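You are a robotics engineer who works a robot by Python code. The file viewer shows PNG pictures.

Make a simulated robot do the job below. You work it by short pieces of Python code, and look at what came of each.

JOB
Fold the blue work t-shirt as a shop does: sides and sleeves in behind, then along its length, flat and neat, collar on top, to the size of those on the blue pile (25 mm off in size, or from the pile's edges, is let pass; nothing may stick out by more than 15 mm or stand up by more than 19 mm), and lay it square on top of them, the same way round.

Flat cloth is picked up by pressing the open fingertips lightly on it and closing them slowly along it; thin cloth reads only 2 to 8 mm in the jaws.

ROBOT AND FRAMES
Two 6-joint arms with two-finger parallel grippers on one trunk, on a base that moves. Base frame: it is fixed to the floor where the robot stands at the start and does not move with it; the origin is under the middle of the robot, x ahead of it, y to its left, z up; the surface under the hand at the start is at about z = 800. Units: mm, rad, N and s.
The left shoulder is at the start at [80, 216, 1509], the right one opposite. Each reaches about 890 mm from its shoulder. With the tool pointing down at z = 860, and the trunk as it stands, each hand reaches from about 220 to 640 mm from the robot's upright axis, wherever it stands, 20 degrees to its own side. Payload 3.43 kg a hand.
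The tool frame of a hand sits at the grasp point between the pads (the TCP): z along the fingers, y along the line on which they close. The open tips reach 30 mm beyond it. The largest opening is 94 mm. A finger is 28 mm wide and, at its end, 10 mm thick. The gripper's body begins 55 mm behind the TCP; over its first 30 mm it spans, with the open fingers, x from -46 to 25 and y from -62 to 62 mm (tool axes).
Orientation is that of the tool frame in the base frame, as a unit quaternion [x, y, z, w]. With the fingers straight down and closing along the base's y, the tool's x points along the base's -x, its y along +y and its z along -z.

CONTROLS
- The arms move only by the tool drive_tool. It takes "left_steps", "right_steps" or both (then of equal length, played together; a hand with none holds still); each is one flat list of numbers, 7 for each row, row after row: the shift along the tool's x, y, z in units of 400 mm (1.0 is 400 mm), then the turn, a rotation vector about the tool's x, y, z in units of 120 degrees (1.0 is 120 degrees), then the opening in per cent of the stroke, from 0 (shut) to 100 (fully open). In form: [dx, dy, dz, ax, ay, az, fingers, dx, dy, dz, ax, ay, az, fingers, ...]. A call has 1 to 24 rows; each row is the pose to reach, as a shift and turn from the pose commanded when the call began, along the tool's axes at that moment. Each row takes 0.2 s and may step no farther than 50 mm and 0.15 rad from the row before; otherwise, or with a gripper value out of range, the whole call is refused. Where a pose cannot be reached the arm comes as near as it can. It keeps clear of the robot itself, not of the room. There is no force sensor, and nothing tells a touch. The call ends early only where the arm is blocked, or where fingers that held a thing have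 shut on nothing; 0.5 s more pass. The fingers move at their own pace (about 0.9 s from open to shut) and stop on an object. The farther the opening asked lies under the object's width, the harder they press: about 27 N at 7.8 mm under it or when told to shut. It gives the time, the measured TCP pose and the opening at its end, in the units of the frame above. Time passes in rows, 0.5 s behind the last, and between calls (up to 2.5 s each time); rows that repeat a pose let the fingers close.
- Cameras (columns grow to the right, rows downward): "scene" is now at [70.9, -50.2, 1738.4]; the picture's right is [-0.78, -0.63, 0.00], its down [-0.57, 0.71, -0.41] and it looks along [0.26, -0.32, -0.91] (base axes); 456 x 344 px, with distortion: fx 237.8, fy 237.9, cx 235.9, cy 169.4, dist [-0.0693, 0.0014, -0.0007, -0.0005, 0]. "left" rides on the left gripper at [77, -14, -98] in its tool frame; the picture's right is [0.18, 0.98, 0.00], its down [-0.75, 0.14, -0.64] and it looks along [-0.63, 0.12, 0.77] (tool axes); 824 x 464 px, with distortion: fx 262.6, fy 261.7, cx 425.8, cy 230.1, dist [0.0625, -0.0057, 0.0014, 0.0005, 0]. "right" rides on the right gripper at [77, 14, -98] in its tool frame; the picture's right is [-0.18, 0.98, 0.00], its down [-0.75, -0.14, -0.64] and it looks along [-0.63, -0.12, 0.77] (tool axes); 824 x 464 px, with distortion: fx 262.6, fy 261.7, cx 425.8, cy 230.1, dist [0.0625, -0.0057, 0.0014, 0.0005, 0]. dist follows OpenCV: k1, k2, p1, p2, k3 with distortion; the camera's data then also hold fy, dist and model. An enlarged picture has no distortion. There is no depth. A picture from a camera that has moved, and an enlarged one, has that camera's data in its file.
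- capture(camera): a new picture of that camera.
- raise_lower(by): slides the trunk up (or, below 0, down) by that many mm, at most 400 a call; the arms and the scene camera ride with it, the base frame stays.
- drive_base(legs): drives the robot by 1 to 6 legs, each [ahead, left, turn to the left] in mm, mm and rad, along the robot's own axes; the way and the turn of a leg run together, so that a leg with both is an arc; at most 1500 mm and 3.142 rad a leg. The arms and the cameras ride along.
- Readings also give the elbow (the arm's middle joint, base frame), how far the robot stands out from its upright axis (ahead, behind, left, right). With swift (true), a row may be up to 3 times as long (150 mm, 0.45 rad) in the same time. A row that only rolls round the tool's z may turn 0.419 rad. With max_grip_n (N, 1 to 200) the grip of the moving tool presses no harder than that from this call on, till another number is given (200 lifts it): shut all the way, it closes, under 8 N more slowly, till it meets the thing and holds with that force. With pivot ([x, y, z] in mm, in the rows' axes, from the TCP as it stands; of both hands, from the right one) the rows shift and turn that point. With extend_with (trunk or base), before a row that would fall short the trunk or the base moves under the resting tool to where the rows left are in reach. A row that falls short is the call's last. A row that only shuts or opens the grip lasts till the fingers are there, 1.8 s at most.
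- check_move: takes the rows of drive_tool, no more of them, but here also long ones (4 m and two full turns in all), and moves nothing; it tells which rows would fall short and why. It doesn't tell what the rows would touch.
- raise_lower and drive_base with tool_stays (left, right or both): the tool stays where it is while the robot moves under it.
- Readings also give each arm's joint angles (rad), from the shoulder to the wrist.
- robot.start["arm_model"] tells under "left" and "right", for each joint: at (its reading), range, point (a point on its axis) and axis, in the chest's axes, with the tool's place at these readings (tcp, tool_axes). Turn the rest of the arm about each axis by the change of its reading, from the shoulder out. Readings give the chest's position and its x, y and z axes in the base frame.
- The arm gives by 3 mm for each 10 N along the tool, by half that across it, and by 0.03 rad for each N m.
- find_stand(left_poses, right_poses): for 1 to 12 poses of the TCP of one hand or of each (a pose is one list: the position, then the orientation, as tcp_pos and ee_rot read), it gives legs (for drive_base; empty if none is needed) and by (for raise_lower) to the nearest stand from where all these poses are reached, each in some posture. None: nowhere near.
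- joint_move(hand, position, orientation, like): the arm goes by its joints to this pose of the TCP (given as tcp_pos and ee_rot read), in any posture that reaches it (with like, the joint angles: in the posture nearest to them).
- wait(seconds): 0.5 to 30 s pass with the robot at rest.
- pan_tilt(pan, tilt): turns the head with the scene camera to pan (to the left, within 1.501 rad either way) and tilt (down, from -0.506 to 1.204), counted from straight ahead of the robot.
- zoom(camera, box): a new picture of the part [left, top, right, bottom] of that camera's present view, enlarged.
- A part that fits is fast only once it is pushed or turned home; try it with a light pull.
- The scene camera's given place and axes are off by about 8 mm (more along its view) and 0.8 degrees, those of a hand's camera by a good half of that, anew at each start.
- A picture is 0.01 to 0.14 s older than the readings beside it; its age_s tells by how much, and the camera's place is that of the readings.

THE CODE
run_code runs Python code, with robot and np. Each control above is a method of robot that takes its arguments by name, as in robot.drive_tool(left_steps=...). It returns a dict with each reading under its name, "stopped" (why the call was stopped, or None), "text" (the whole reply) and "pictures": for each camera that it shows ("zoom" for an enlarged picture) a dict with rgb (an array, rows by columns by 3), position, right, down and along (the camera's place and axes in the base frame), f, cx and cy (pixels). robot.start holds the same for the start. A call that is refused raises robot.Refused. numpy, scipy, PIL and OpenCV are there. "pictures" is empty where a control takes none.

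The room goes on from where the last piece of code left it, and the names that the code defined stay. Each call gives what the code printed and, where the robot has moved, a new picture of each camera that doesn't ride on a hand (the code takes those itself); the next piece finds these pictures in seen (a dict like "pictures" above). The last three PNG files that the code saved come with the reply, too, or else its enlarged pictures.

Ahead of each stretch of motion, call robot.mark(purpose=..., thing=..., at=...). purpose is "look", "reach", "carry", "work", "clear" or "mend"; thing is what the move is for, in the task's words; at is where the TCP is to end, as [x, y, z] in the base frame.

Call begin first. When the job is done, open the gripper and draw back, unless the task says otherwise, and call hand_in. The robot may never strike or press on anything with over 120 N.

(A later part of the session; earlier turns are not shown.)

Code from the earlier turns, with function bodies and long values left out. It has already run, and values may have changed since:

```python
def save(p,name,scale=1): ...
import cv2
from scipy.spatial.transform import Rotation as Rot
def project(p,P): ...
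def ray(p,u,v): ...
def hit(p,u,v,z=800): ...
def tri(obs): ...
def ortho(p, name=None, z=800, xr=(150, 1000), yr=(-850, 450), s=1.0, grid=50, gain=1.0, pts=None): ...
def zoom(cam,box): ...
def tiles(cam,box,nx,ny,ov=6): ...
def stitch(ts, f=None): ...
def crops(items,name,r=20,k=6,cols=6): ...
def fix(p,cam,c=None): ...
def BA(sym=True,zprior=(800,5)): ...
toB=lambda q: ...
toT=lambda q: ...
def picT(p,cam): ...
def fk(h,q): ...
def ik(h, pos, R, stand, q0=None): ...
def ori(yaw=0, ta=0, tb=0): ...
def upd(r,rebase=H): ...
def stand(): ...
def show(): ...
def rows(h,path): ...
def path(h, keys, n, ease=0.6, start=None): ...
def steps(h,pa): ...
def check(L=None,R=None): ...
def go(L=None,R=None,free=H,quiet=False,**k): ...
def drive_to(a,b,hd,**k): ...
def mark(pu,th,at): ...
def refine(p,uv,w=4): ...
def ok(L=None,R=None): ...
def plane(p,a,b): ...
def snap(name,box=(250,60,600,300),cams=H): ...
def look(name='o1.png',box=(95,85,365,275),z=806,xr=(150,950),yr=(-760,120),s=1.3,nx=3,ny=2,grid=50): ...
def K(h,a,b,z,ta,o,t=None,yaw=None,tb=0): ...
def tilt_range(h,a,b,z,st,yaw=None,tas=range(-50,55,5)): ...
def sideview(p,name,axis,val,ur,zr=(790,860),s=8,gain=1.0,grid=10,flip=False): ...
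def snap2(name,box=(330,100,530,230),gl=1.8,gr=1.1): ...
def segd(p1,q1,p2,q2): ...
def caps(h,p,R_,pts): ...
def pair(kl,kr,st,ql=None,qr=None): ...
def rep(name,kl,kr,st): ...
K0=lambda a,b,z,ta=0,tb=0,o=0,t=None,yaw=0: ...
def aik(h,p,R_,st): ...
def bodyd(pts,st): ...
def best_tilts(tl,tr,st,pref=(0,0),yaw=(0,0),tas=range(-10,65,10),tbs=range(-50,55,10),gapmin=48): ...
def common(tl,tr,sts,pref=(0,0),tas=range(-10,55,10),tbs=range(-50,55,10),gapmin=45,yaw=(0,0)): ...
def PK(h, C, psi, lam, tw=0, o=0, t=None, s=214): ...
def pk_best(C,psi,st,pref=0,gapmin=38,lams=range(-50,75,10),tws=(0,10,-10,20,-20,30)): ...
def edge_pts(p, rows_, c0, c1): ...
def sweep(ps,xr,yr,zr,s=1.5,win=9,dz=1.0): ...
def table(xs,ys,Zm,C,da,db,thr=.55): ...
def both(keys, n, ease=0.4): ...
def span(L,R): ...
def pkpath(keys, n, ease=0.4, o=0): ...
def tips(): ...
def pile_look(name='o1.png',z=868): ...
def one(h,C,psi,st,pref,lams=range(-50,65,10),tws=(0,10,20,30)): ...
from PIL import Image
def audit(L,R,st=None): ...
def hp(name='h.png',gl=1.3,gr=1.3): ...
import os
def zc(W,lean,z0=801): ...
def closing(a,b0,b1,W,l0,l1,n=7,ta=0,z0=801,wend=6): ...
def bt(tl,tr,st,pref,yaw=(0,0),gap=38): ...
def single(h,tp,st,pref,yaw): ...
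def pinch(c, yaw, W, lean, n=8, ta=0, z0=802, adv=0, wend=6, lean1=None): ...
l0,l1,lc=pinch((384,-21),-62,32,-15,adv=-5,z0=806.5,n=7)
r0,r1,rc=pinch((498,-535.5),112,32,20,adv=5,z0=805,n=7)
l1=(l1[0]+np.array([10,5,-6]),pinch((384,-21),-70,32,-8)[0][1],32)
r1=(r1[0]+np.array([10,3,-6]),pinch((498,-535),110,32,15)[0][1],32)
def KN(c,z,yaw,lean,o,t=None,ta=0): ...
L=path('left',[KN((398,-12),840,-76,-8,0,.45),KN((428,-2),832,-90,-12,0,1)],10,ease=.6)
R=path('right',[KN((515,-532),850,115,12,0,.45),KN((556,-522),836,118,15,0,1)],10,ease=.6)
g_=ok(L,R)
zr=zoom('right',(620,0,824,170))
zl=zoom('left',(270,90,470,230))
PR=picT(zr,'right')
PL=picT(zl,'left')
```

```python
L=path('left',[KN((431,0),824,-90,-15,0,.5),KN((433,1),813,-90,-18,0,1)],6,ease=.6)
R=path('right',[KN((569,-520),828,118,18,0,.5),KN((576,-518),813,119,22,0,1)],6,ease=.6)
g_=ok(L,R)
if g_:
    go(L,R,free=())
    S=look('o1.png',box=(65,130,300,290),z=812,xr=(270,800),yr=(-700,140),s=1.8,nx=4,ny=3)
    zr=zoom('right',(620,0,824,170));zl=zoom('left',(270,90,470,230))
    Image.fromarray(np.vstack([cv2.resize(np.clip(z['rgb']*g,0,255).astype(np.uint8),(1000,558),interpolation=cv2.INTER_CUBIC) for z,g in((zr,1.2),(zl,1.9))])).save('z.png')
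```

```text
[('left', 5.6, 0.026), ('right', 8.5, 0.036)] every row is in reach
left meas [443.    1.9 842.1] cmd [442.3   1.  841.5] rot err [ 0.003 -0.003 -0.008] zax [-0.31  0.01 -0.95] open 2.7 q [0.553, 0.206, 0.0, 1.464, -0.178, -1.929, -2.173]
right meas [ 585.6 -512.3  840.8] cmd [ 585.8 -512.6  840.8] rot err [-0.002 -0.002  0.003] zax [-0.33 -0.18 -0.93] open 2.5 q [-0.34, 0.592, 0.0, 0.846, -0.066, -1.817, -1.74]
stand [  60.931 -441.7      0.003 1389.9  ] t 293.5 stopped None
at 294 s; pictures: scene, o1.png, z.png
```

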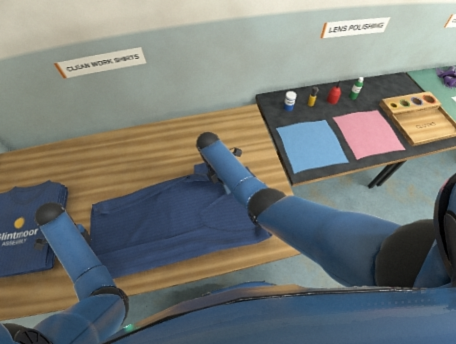

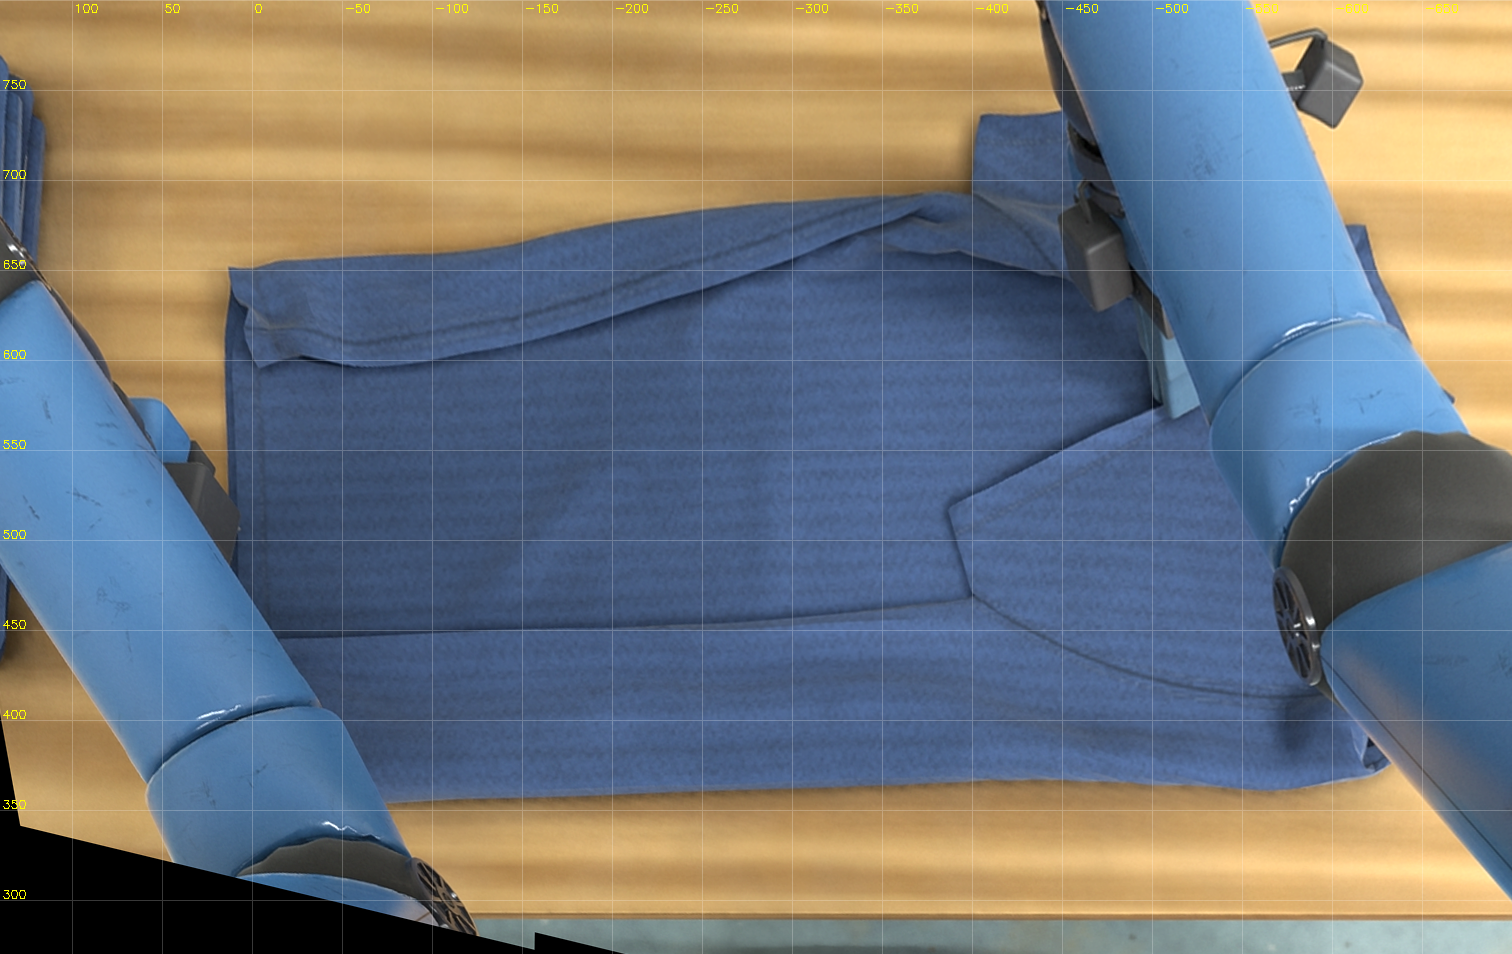

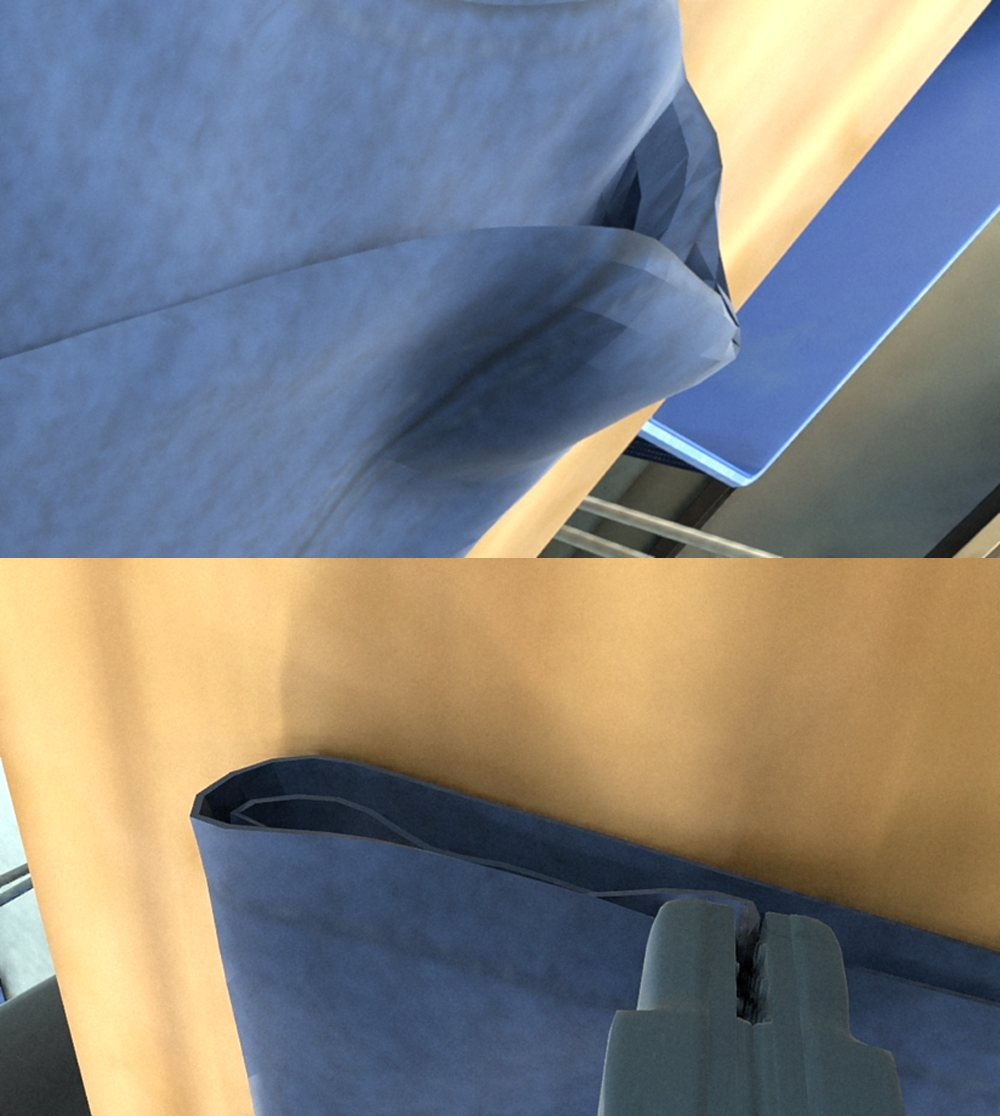

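```python
L=path('left',[KN((442,1),815,-90,-18,26,.27),KN((455,0),858,-90,-6,32,.5),KN((590,-8),868,-90,15,32,1)],18,ease=.3)
R=path('right',[KN((584,-514),816,119,22,26,.27),KN((585,-520),862,116,12,30,.47),KN((490,-565),885,102,2,26,.73),KN((392,-600),888,90,-8,20,1)],18,ease=.3)
g_=ok(L,R)
mark('mend','blue work t-shirt: near shoulder corner, to flatten it',(388,-600,918))
if g_:
    go(L,R)
    S=look('o1.png',box=(65,130,300,290),z=812,xr=(270,800),yr=(-700,140),s=1.8,nx=4,ny=3)
    zr=zoom('right',(300,70,560,230));zs_=zoom('scene',(235,205,295,255))
    Image.fromarray(np.vstack([cv2.resize(np.clip(zr['rgb']*1.3,0,255).astype(np.uint8),(1200,670),interpolation=cv2.INTER_CUBIC),cv2.resize(np.clip(zs_['rgb']*1.5,0,255).astype(np.uint8),(1200,913),interpolation=cv2.INTER_CUBIC)])).save('z.png')
```

```text
[('left', 18.8, 0.065), ('right', 37.1, 0.083)] every row is in reach
left meas [582.6  -7.6 897.5] cmd [582.2  -8.  897. ] rot err [ 0.002  0.    -0.008] zax [ 0.26 -0.   -0.97] open 32.8 q [0.508, 0.264, 0.0, 1.567, 0.127, -1.602, -2.07]
right meas [ 388.  -600.8  917.8] cmd [ 387.8 -600.   917.7] rot err [-0.004  0.006  0.007] zax [ 0.13 -0.   -0.99] open 19.5 q [-0.251, -0.328, 0.0, 2.288, -0.037, -1.829, -1.337]
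stand [  60.931 -441.7      0.003 1389.9  ] t 298.7 stopped None
at 299 s; pictures: scene, o1.png, z.png
```

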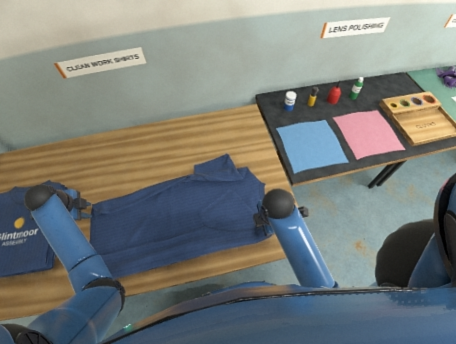

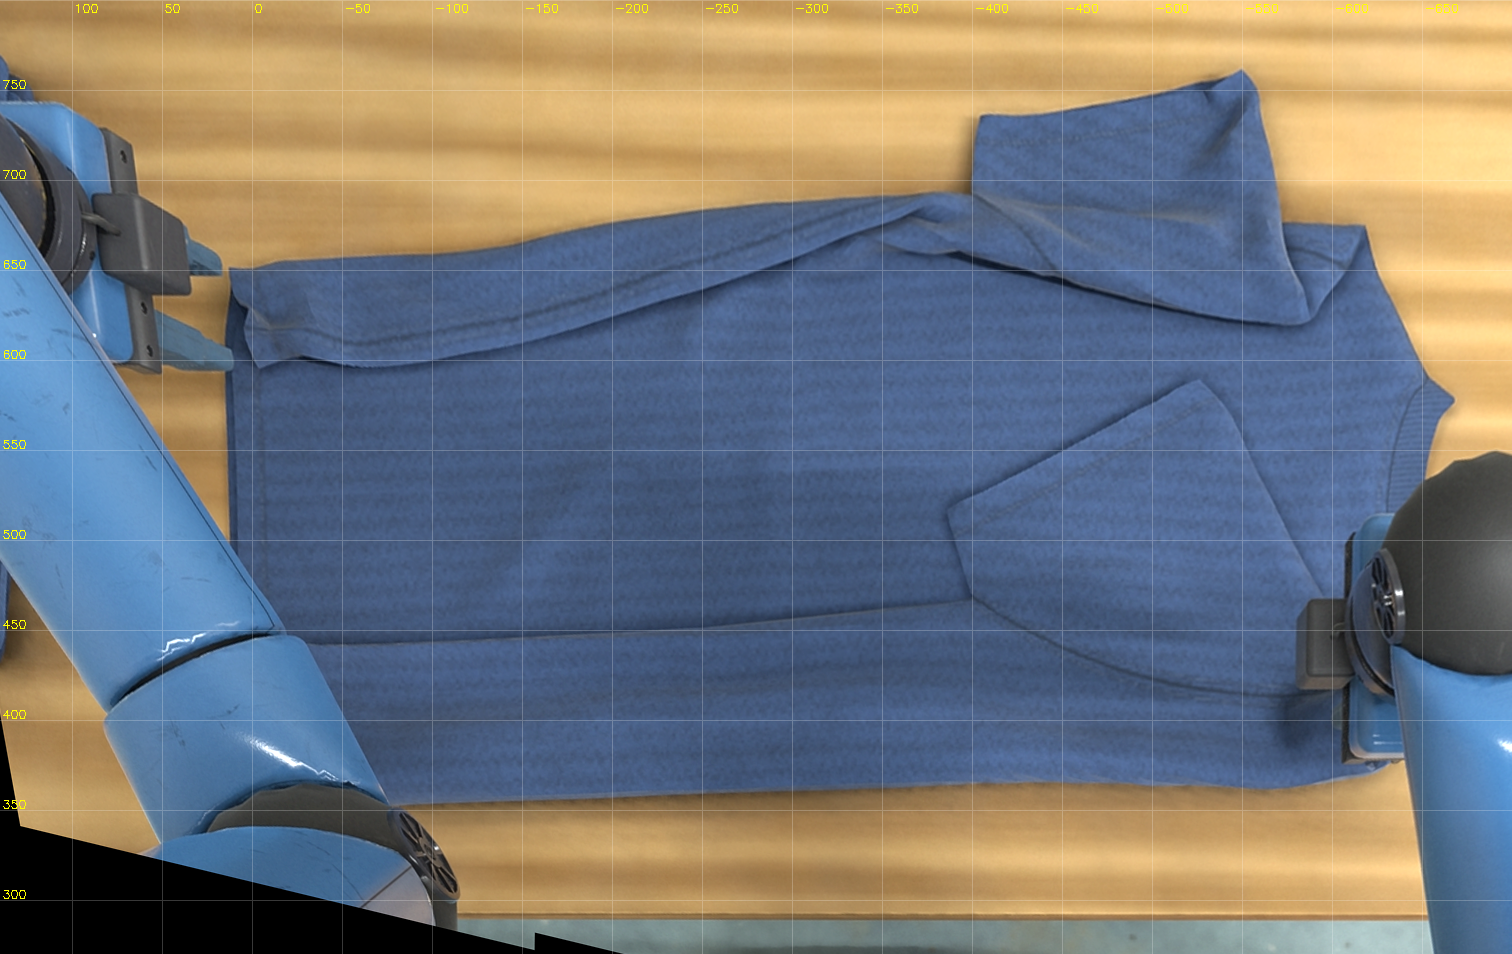

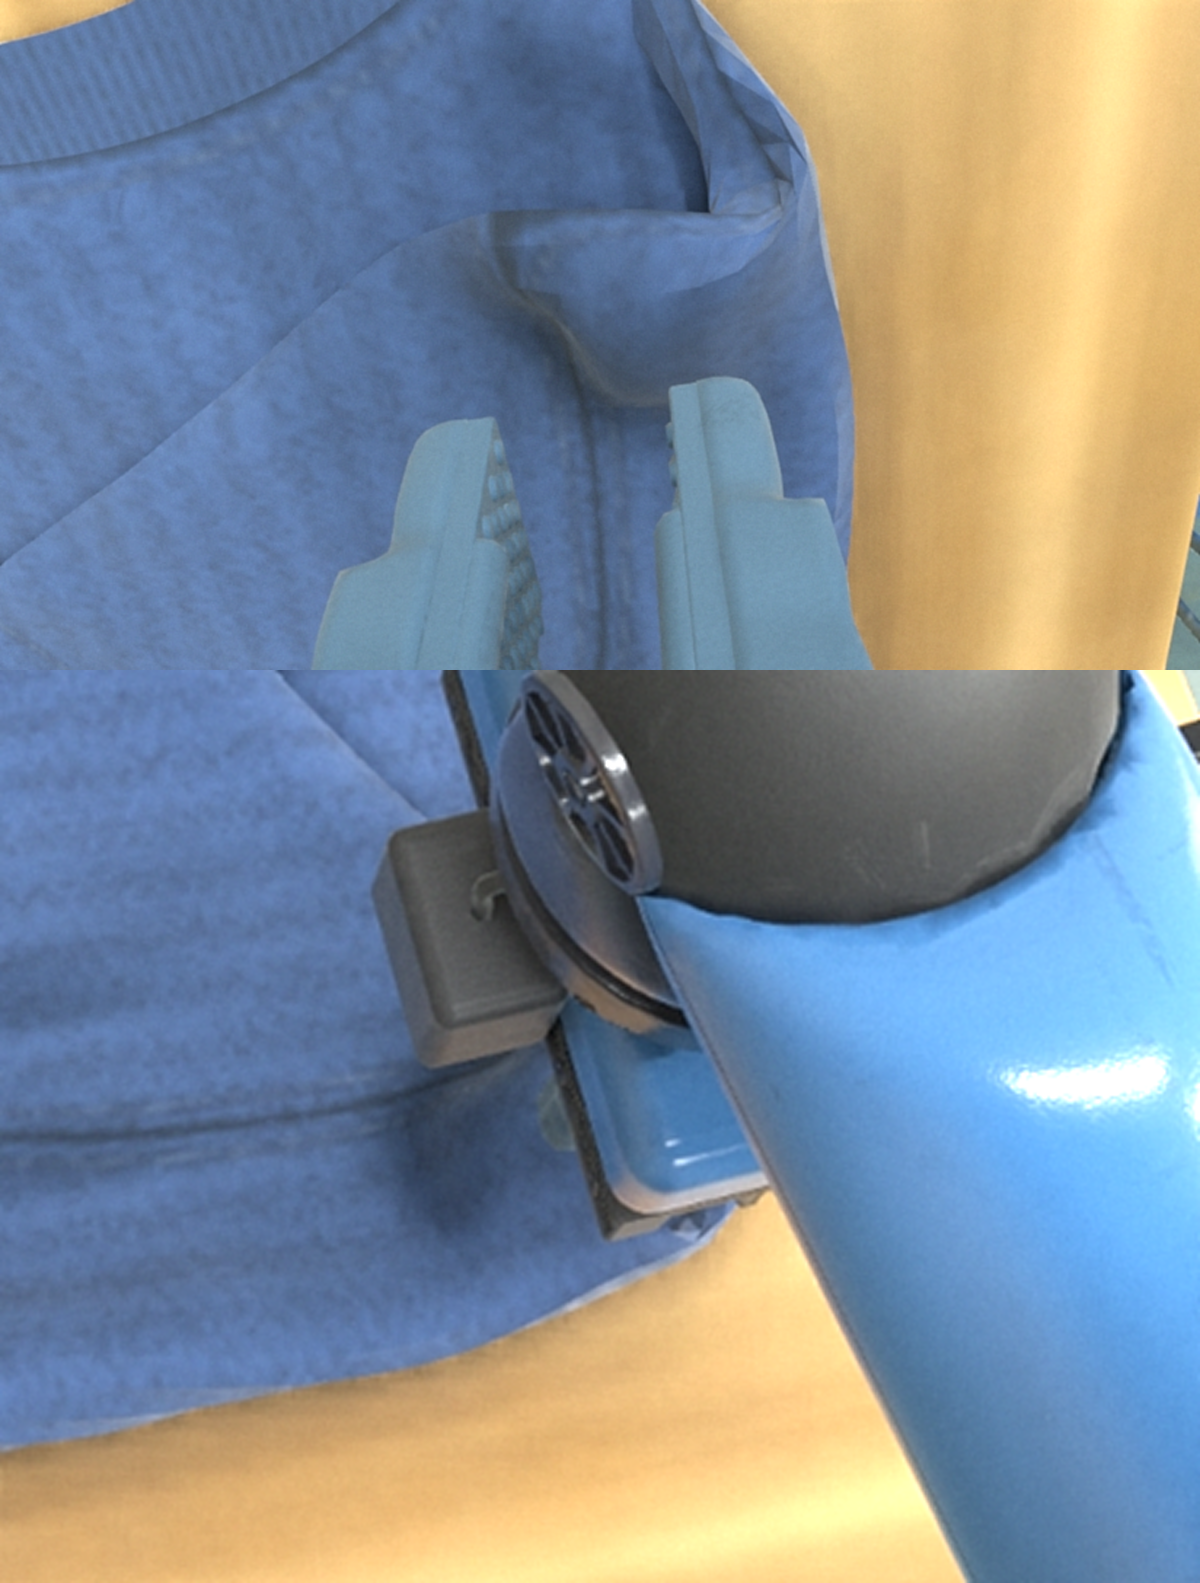

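```python
zr=zoom('right',(360,20,540,200));PR=picT(zr,'right')
pl=picT(robot.capture(camera='left')['pictures']['left'],'left');u,v=project(pl,np.array([375,-615,825.]));print(u,v)
Image.fromarray(cv2.resize(np.clip(zr['rgb']*1.4,0,255).astype(np.uint8),(1648,920),interpolation=cv2.INTER_CUBIC)).save('z.png')
ortho(PR,'o1.png',z=806,xr=(330,480),yr=(-690,-540),s=6,grid=10,gain=1.4)
print(PR['position'])
```

```text
248.78976106217723 466.20212624974454
[ 361.79144393 -673.55191593 1013.20324775]
at 299 s; pictures: z.png, o1.png
```

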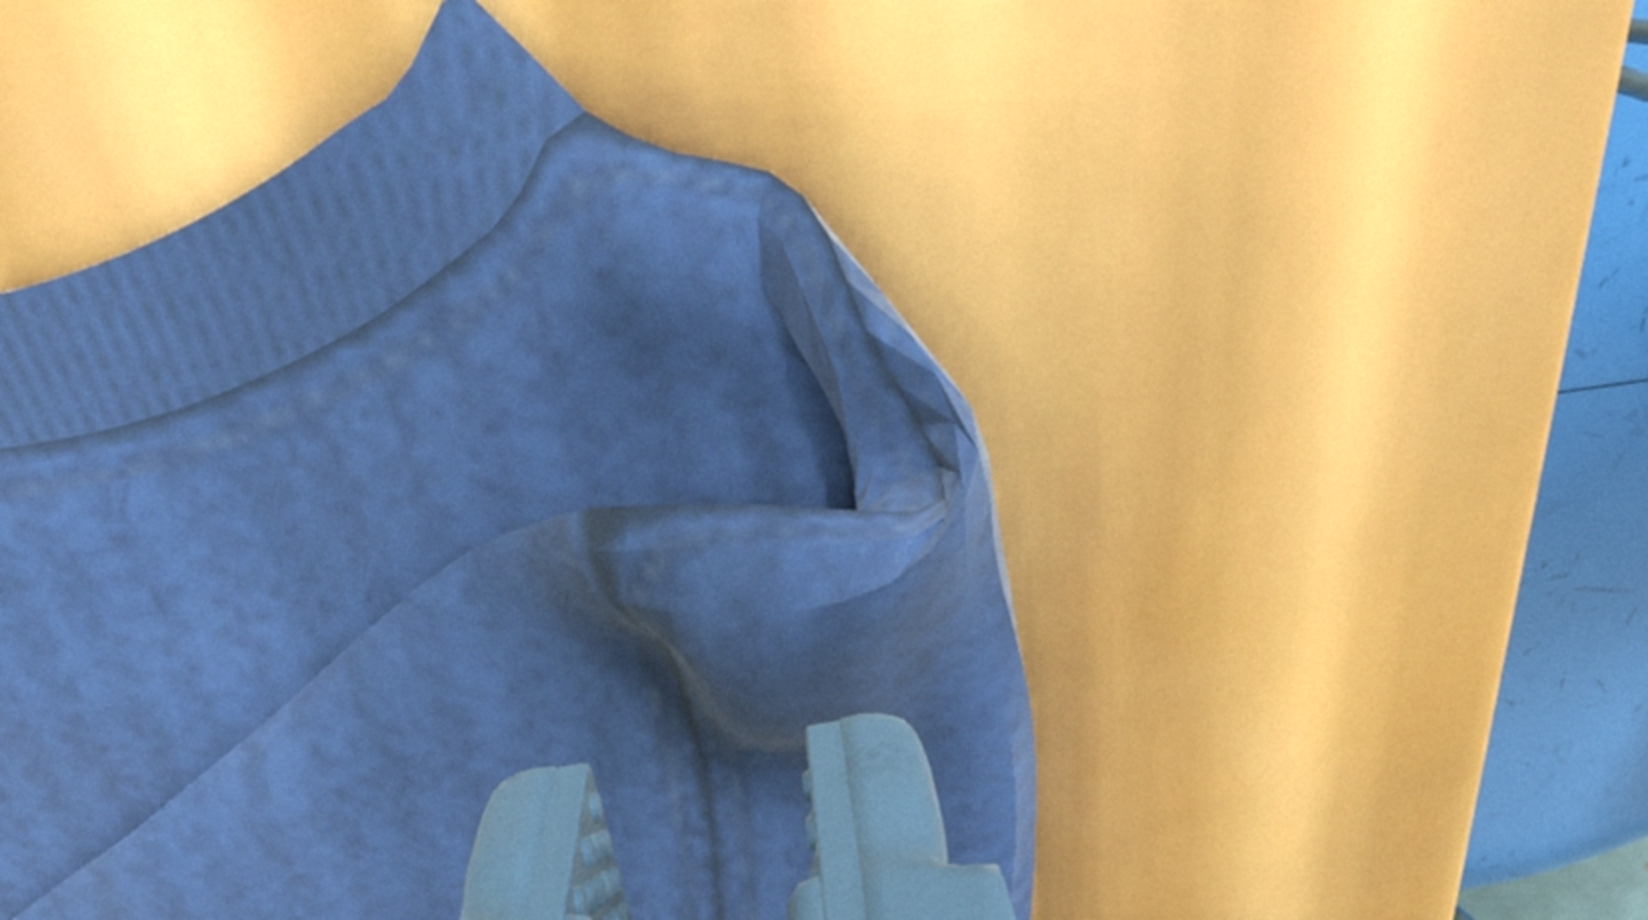

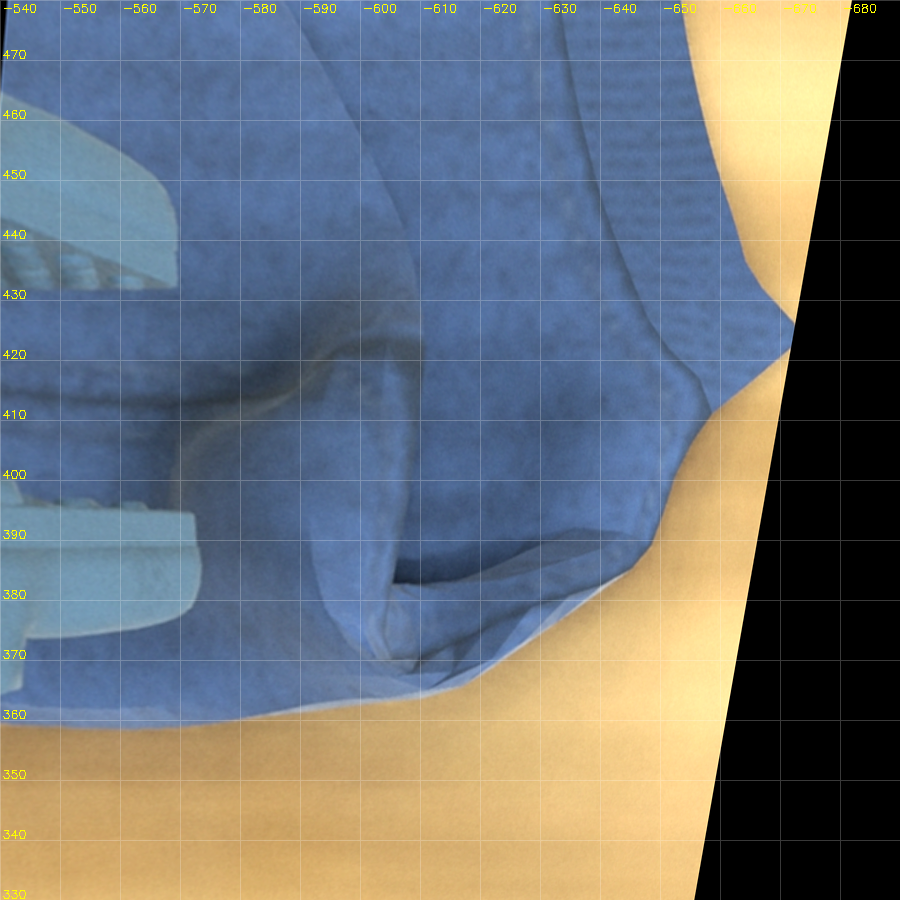

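```python
R=path('right',[K0(381,-586,852,4,10,0,.22,yaw=90),K0(378,-592,829,2,14,0,.38,yaw=90),K0(374,-615,816,0,10,0,.55,yaw=90),K0(373,-628,805.5,0,0,0,.72,yaw=90),K0(373,-629,805.5,0,0,0,.78,yaw=90),K0(388,-612,872,6,0,10,1,yaw=90)],22,ease=0)
g_=ok(None,R)
mark('mend','blue work t-shirt: near shoulder corner, to flatten it',(373,-629,836))
if g_:
    go(None,R)
    zr=zoom('right',(360,20,540,200));PR=picT(zr,'right')
    Image.fromarray(cv2.resize(np.clip(zr['rgb']*1.4,0,255).astype(np.uint8),(1236,690),interpolation=cv2.INTER_CUBIC)).save('z.png')
    ortho(PR,'o1.png',z=808,xr=(330,480),yr=(-690,-540),s=5,grid=10,gain=1.4)
```

```text
[('right', 23.9, 0.047)] every row is in reach
left meas [582.8  -7.5 897.2] cmd [582.6  -7.6 897.5] rot err [0. 0. 0.] zax [ 0.26 -0.   -0.97] open 32.8 q [0.508, 0.264, 0.0, 1.567, 0.127, -1.602, -2.07]
right meas [ 384.4 -611.7  901.6] cmd [ 384.9 -612.   901.8] rot err [ 0.001 -0.004  0.001] zax [ 0.11  0.   -0.99] open 9.9 q [-0.199, -0.344, 0.0, 2.248, -0.021, -1.796, -1.377]
stand [  60.915 -441.601    0.003 1389.8  ] t 303.6 stopped None
at 304 s; pictures: scene, z.png, o1.png
```

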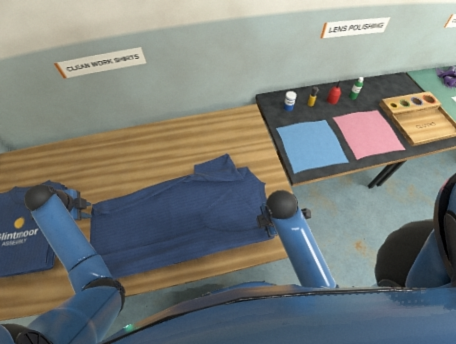

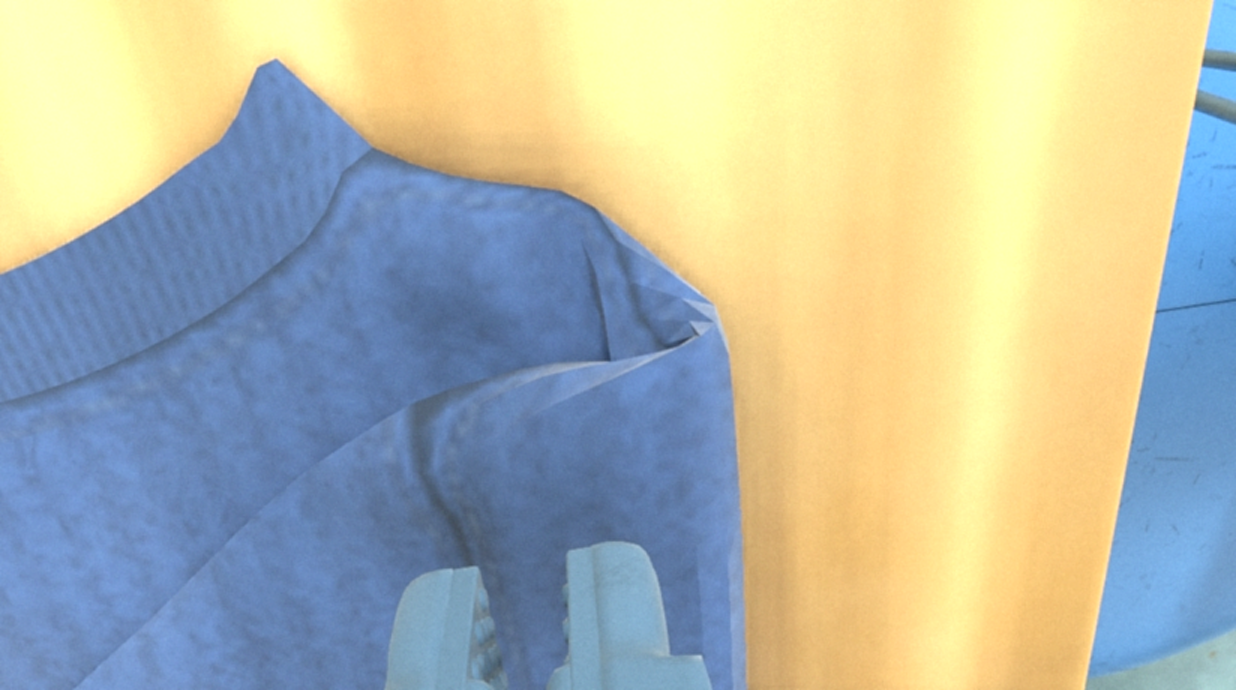

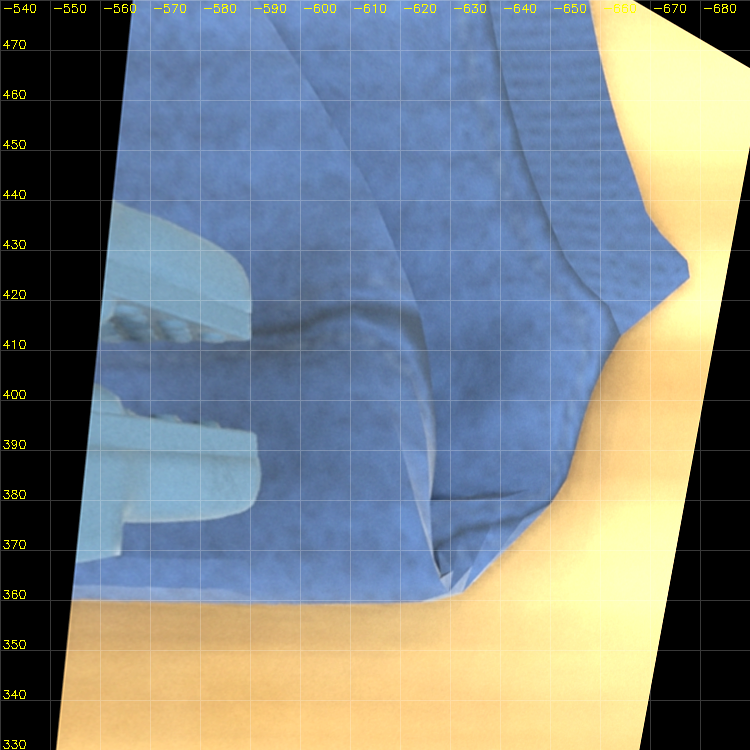

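```python
R=path('right',[K0(560,-580,905,10,0,24,.5,yaw=92),K0(752,-545,930,10,0,34,1,yaw=98)],14,ease=.5)
g_=ok(None,R)
mark('mend','blue work t-shirt: far side flap and sleeve',(747,-545,900))
if g_:
    go(None,R,quiet=True)
    r=robot.raise_lower(by=-60,tool_stays='left');upd(r);show()
    zr=zoom('right',(330,70,570,250));PR=picT(zr,'right');zl=zoom('left',(340,100,580,280));PL=picT(zl,'left')
    Image.fromarray(np.vstack([cv2.resize(np.clip(z['rgb']*g,0,255).astype(np.uint8),(1200,670),interpolation=cv2.INTER_CUBIC) for z,g in((zl,1.7),(zr,1.3))])).save('z.png')
    ims=[]
    for P,xr,yr,z in ((PL,(560,680),(-80,40),815),(PR,(680,800),(-600,-480),806)):
        ortho(P,'a.png',z=z,xr=xr,yr=yr,s=6,grid=10,gain=1.5);ims.append(np.array(Image.open('a.png')))
    Image.fromarray(np.hstack(ims)).save('o1.png');os.remove('a.png')
    print(PL['position'],PR['position'])
```

```text
[('right', 39.9, 0.022)] every row is in reach
left meas [583.   -7.5 898. ] cmd [583.   -7.5 898. ] rot err [0. 0. 0.] zax [ 0.26 -0.   -0.97] open 32.8 q [0.508, 0.304, 0.0, 1.707, 0.131, -1.778, -2.047]
right meas [ 747.5 -545.9  899.7] cmd [ 747.5 -545.9  899.7] rot err [0. 0. 0.] zax [ 0.17  0.   -0.98] open 33.8 q [-0.19, 0.7, 0.0, 1.065, -0.031, -1.592, -1.515]
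stand [  61.113 -441.57     0.003 1329.8  ] t 308.5 stopped None
[543.73161045  73.22595555 993.5157286 ] [ 726.34399761 -619.97210523  995.25347772]
at 309 s; pictures: scene, z.png, o1.png
```

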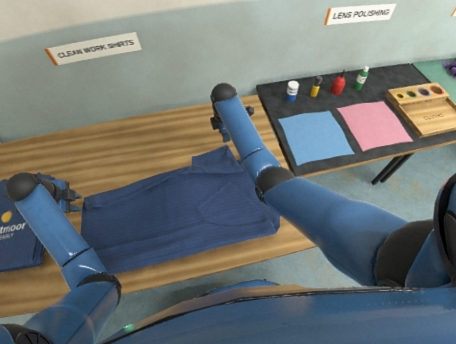

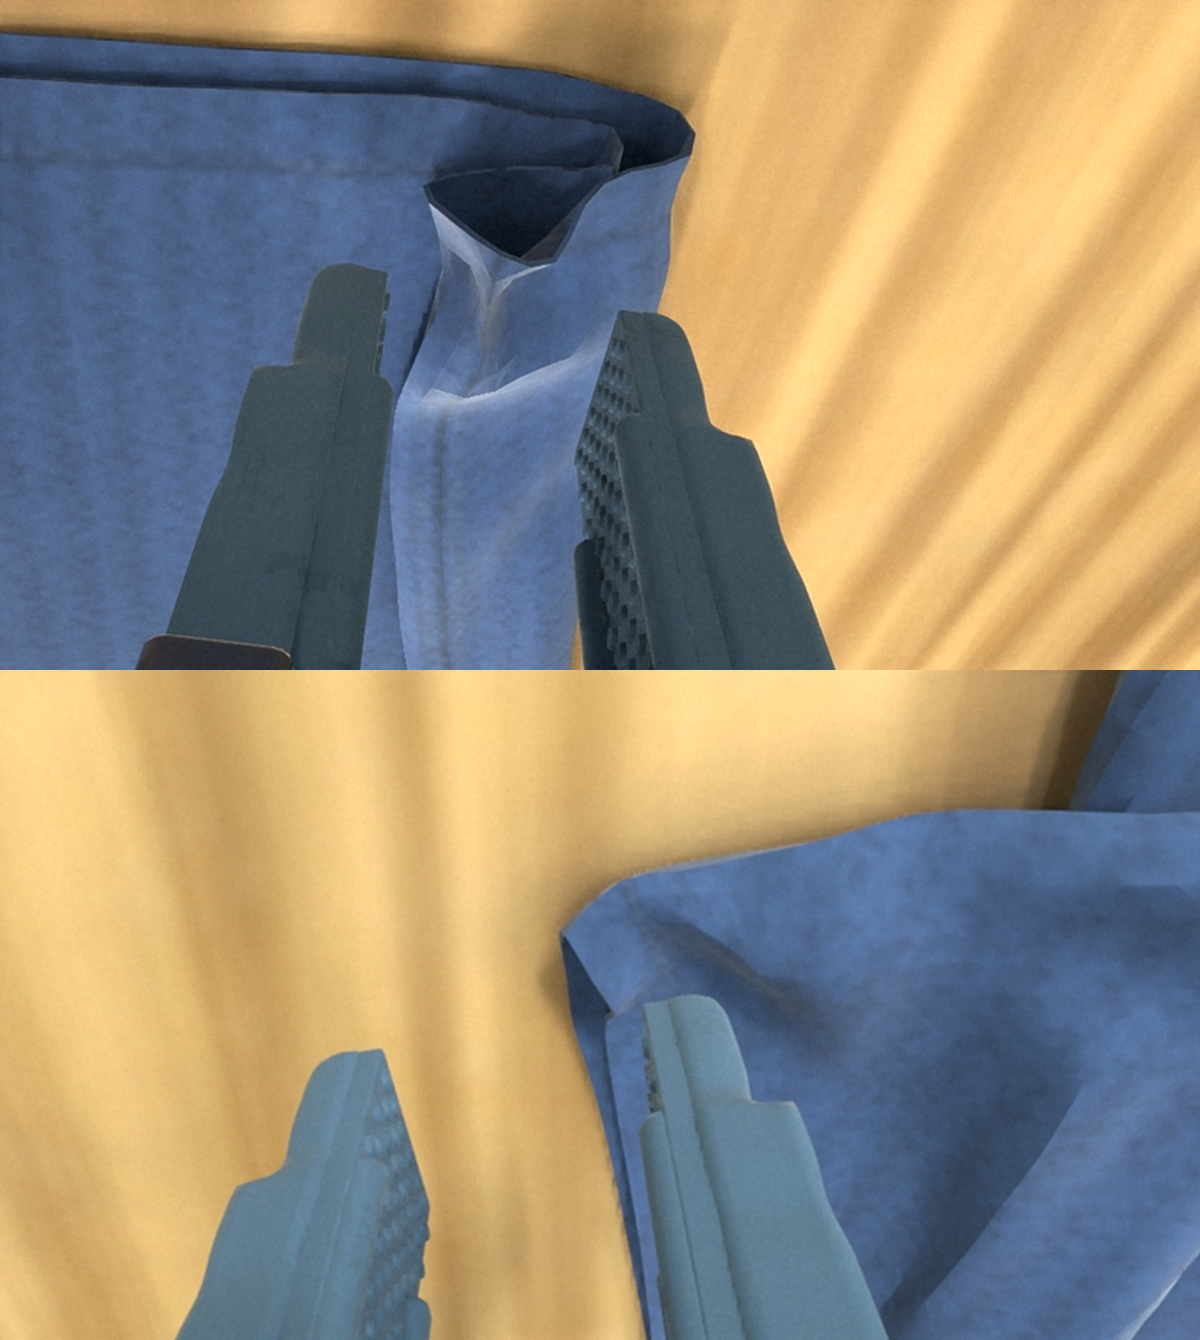

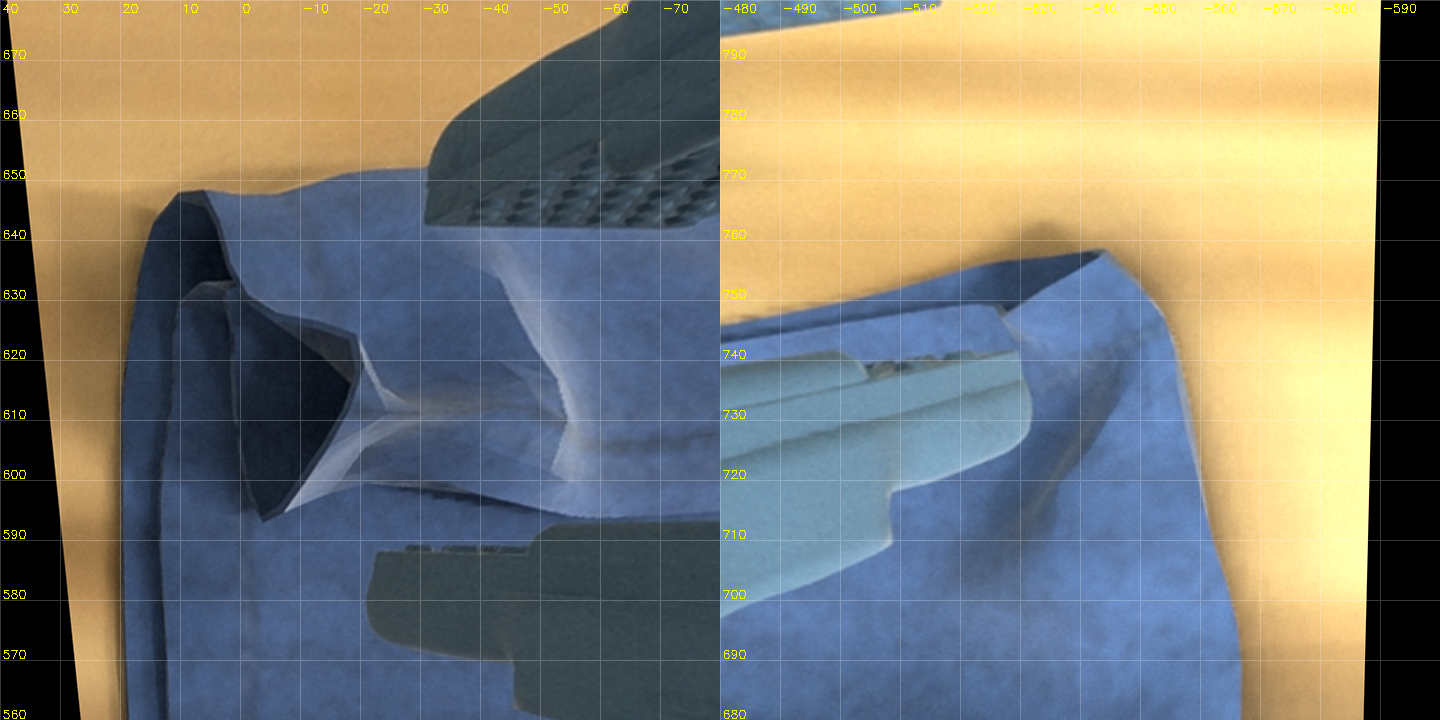

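```python
l0,l1,lc=pinch((604,-17),-90,32,20,adv=3,z0=805.5,n=8)
r0,r1,rc=pinch((744,-534),101,34,-1,adv=3,z0=801.3,n=8)
l1=(l1[0]+np.array([-9,2,-6]),l1[1],32)
L=path('left',[l1+(.55,),l0+(1,)],7,ease=.6)+lc
R=path('right',[(r1[0],pinch((744,-534),100,34,-3)[0][1],34,.55),r0+(1,)],7,ease=.6)+rc
g_=ok(L,R)
if g_:
    go(L,R,free=())
    zs=snap2('z.png',box=(300,60,560,240),gl=1.7,gr=1.3)
```

```text
[('left', 12.9, 0.031), ('right', 15.4, 0.046)] every row is in reach
left meas [595.9 -17.4 836.9] cmd [596.7 -17.  837.1] rot err [-0.001 -0.002  0.001] zax [ 0.34 -0.   -0.94] open 2.9 q [0.494, 0.237, 0.0, 1.583, 0.166, -1.511, -2.051]
right meas [ 740.7 -534.6  832.5] cmd [ 740.5 -534.7  831.5] rot err [-0.001  0.003  0.001] zax [ 0.01  0.   -1.  ] open 4.0 q [-0.199, 0.876, 0.0, 0.529, 0.0, -1.391, -1.562]
stand [  60.52  -441.664    0.003 1330.   ] t 318.1 stopped None
at 318 s; pictures: scene, z.png
```

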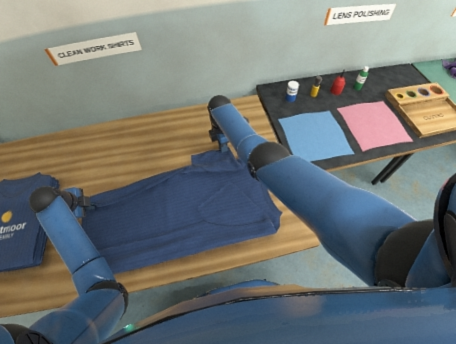

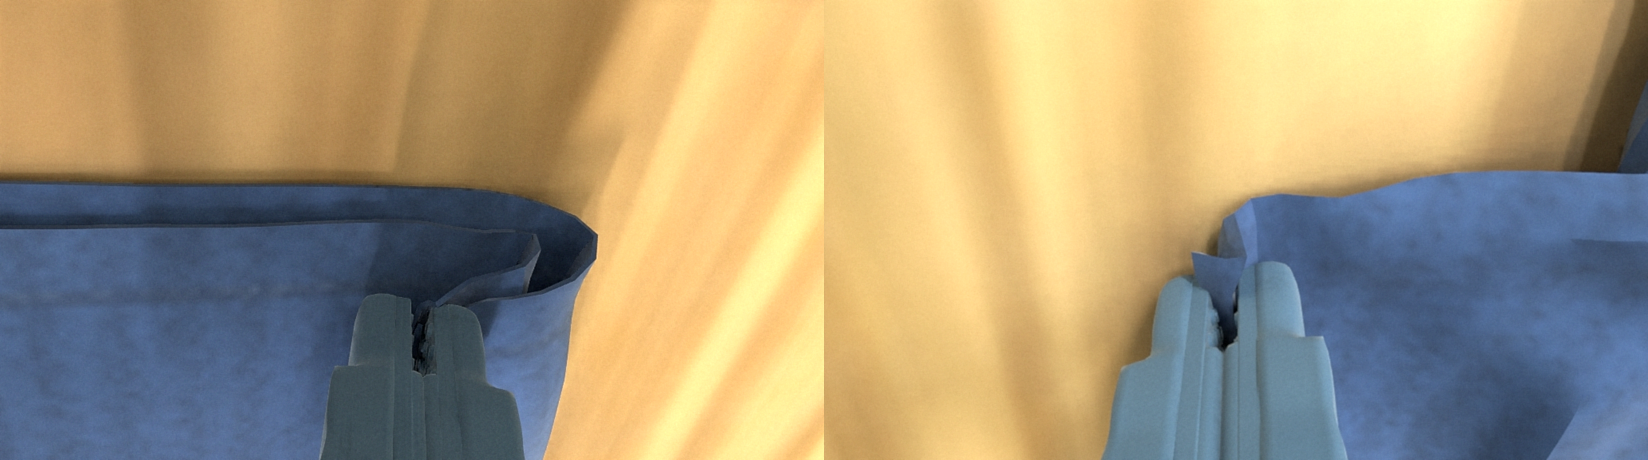

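```python
L=path('left',[KN((606,-8),828,-90,20,0,.25),KN((596,-4),845,-90,20,0,.52),KN((568,-3),842,-90,18,0,.78),KN((543,-2),830,-90,18,0,1)],20,ease=.5)
R=path('right',[KN((702,-533),872,96,-10,0,.25),KN((622,-530),930,86,-22,0,.52),KN((525,-526),895,74,-26,0,.78),KN((445,-524),842,66,-24,0,1)],20,ease=.5)
g_=ok(L,R)
mark('mend','blue work t-shirt: fold the far side in again',(434,-519,869))
if g_:
    go(L,R,free=())
    S=look('o1.png',box=(55,130,300,290),z=812,xr=(270,800),yr=(-700,140),s=1.8,nx=4,ny=3)
    pl,pr=hp()
```

```text
[('left', 8.1, 0.01), ('right', 30.1, 0.075)] every row is in reach
left meas [533.5  -2.6 857.5] cmd [533.7  -2.  858.5] rot err [-0.001 -0.002 -0.001] zax [ 0.31 -0.   -0.95] open 2.9 q [0.593, 0.141, 0.0, 1.785, 0.178, -1.662, -2.128]
right meas [ 433.9 -520.8  870. ] cmd [ 433.9 -519.   869.4] rot err [ 0.002 -0.001  0.007] zax [ 0.37 -0.16 -0.91] open 3.8 q [-0.663, -0.19, 0.0, 2.162, -0.372, -1.749, -0.602]
stand [  60.733 -441.731    0.003 1330.   ] t 322.5 stopped None
at 323 s; pictures: scene, o1.png, h.png
```

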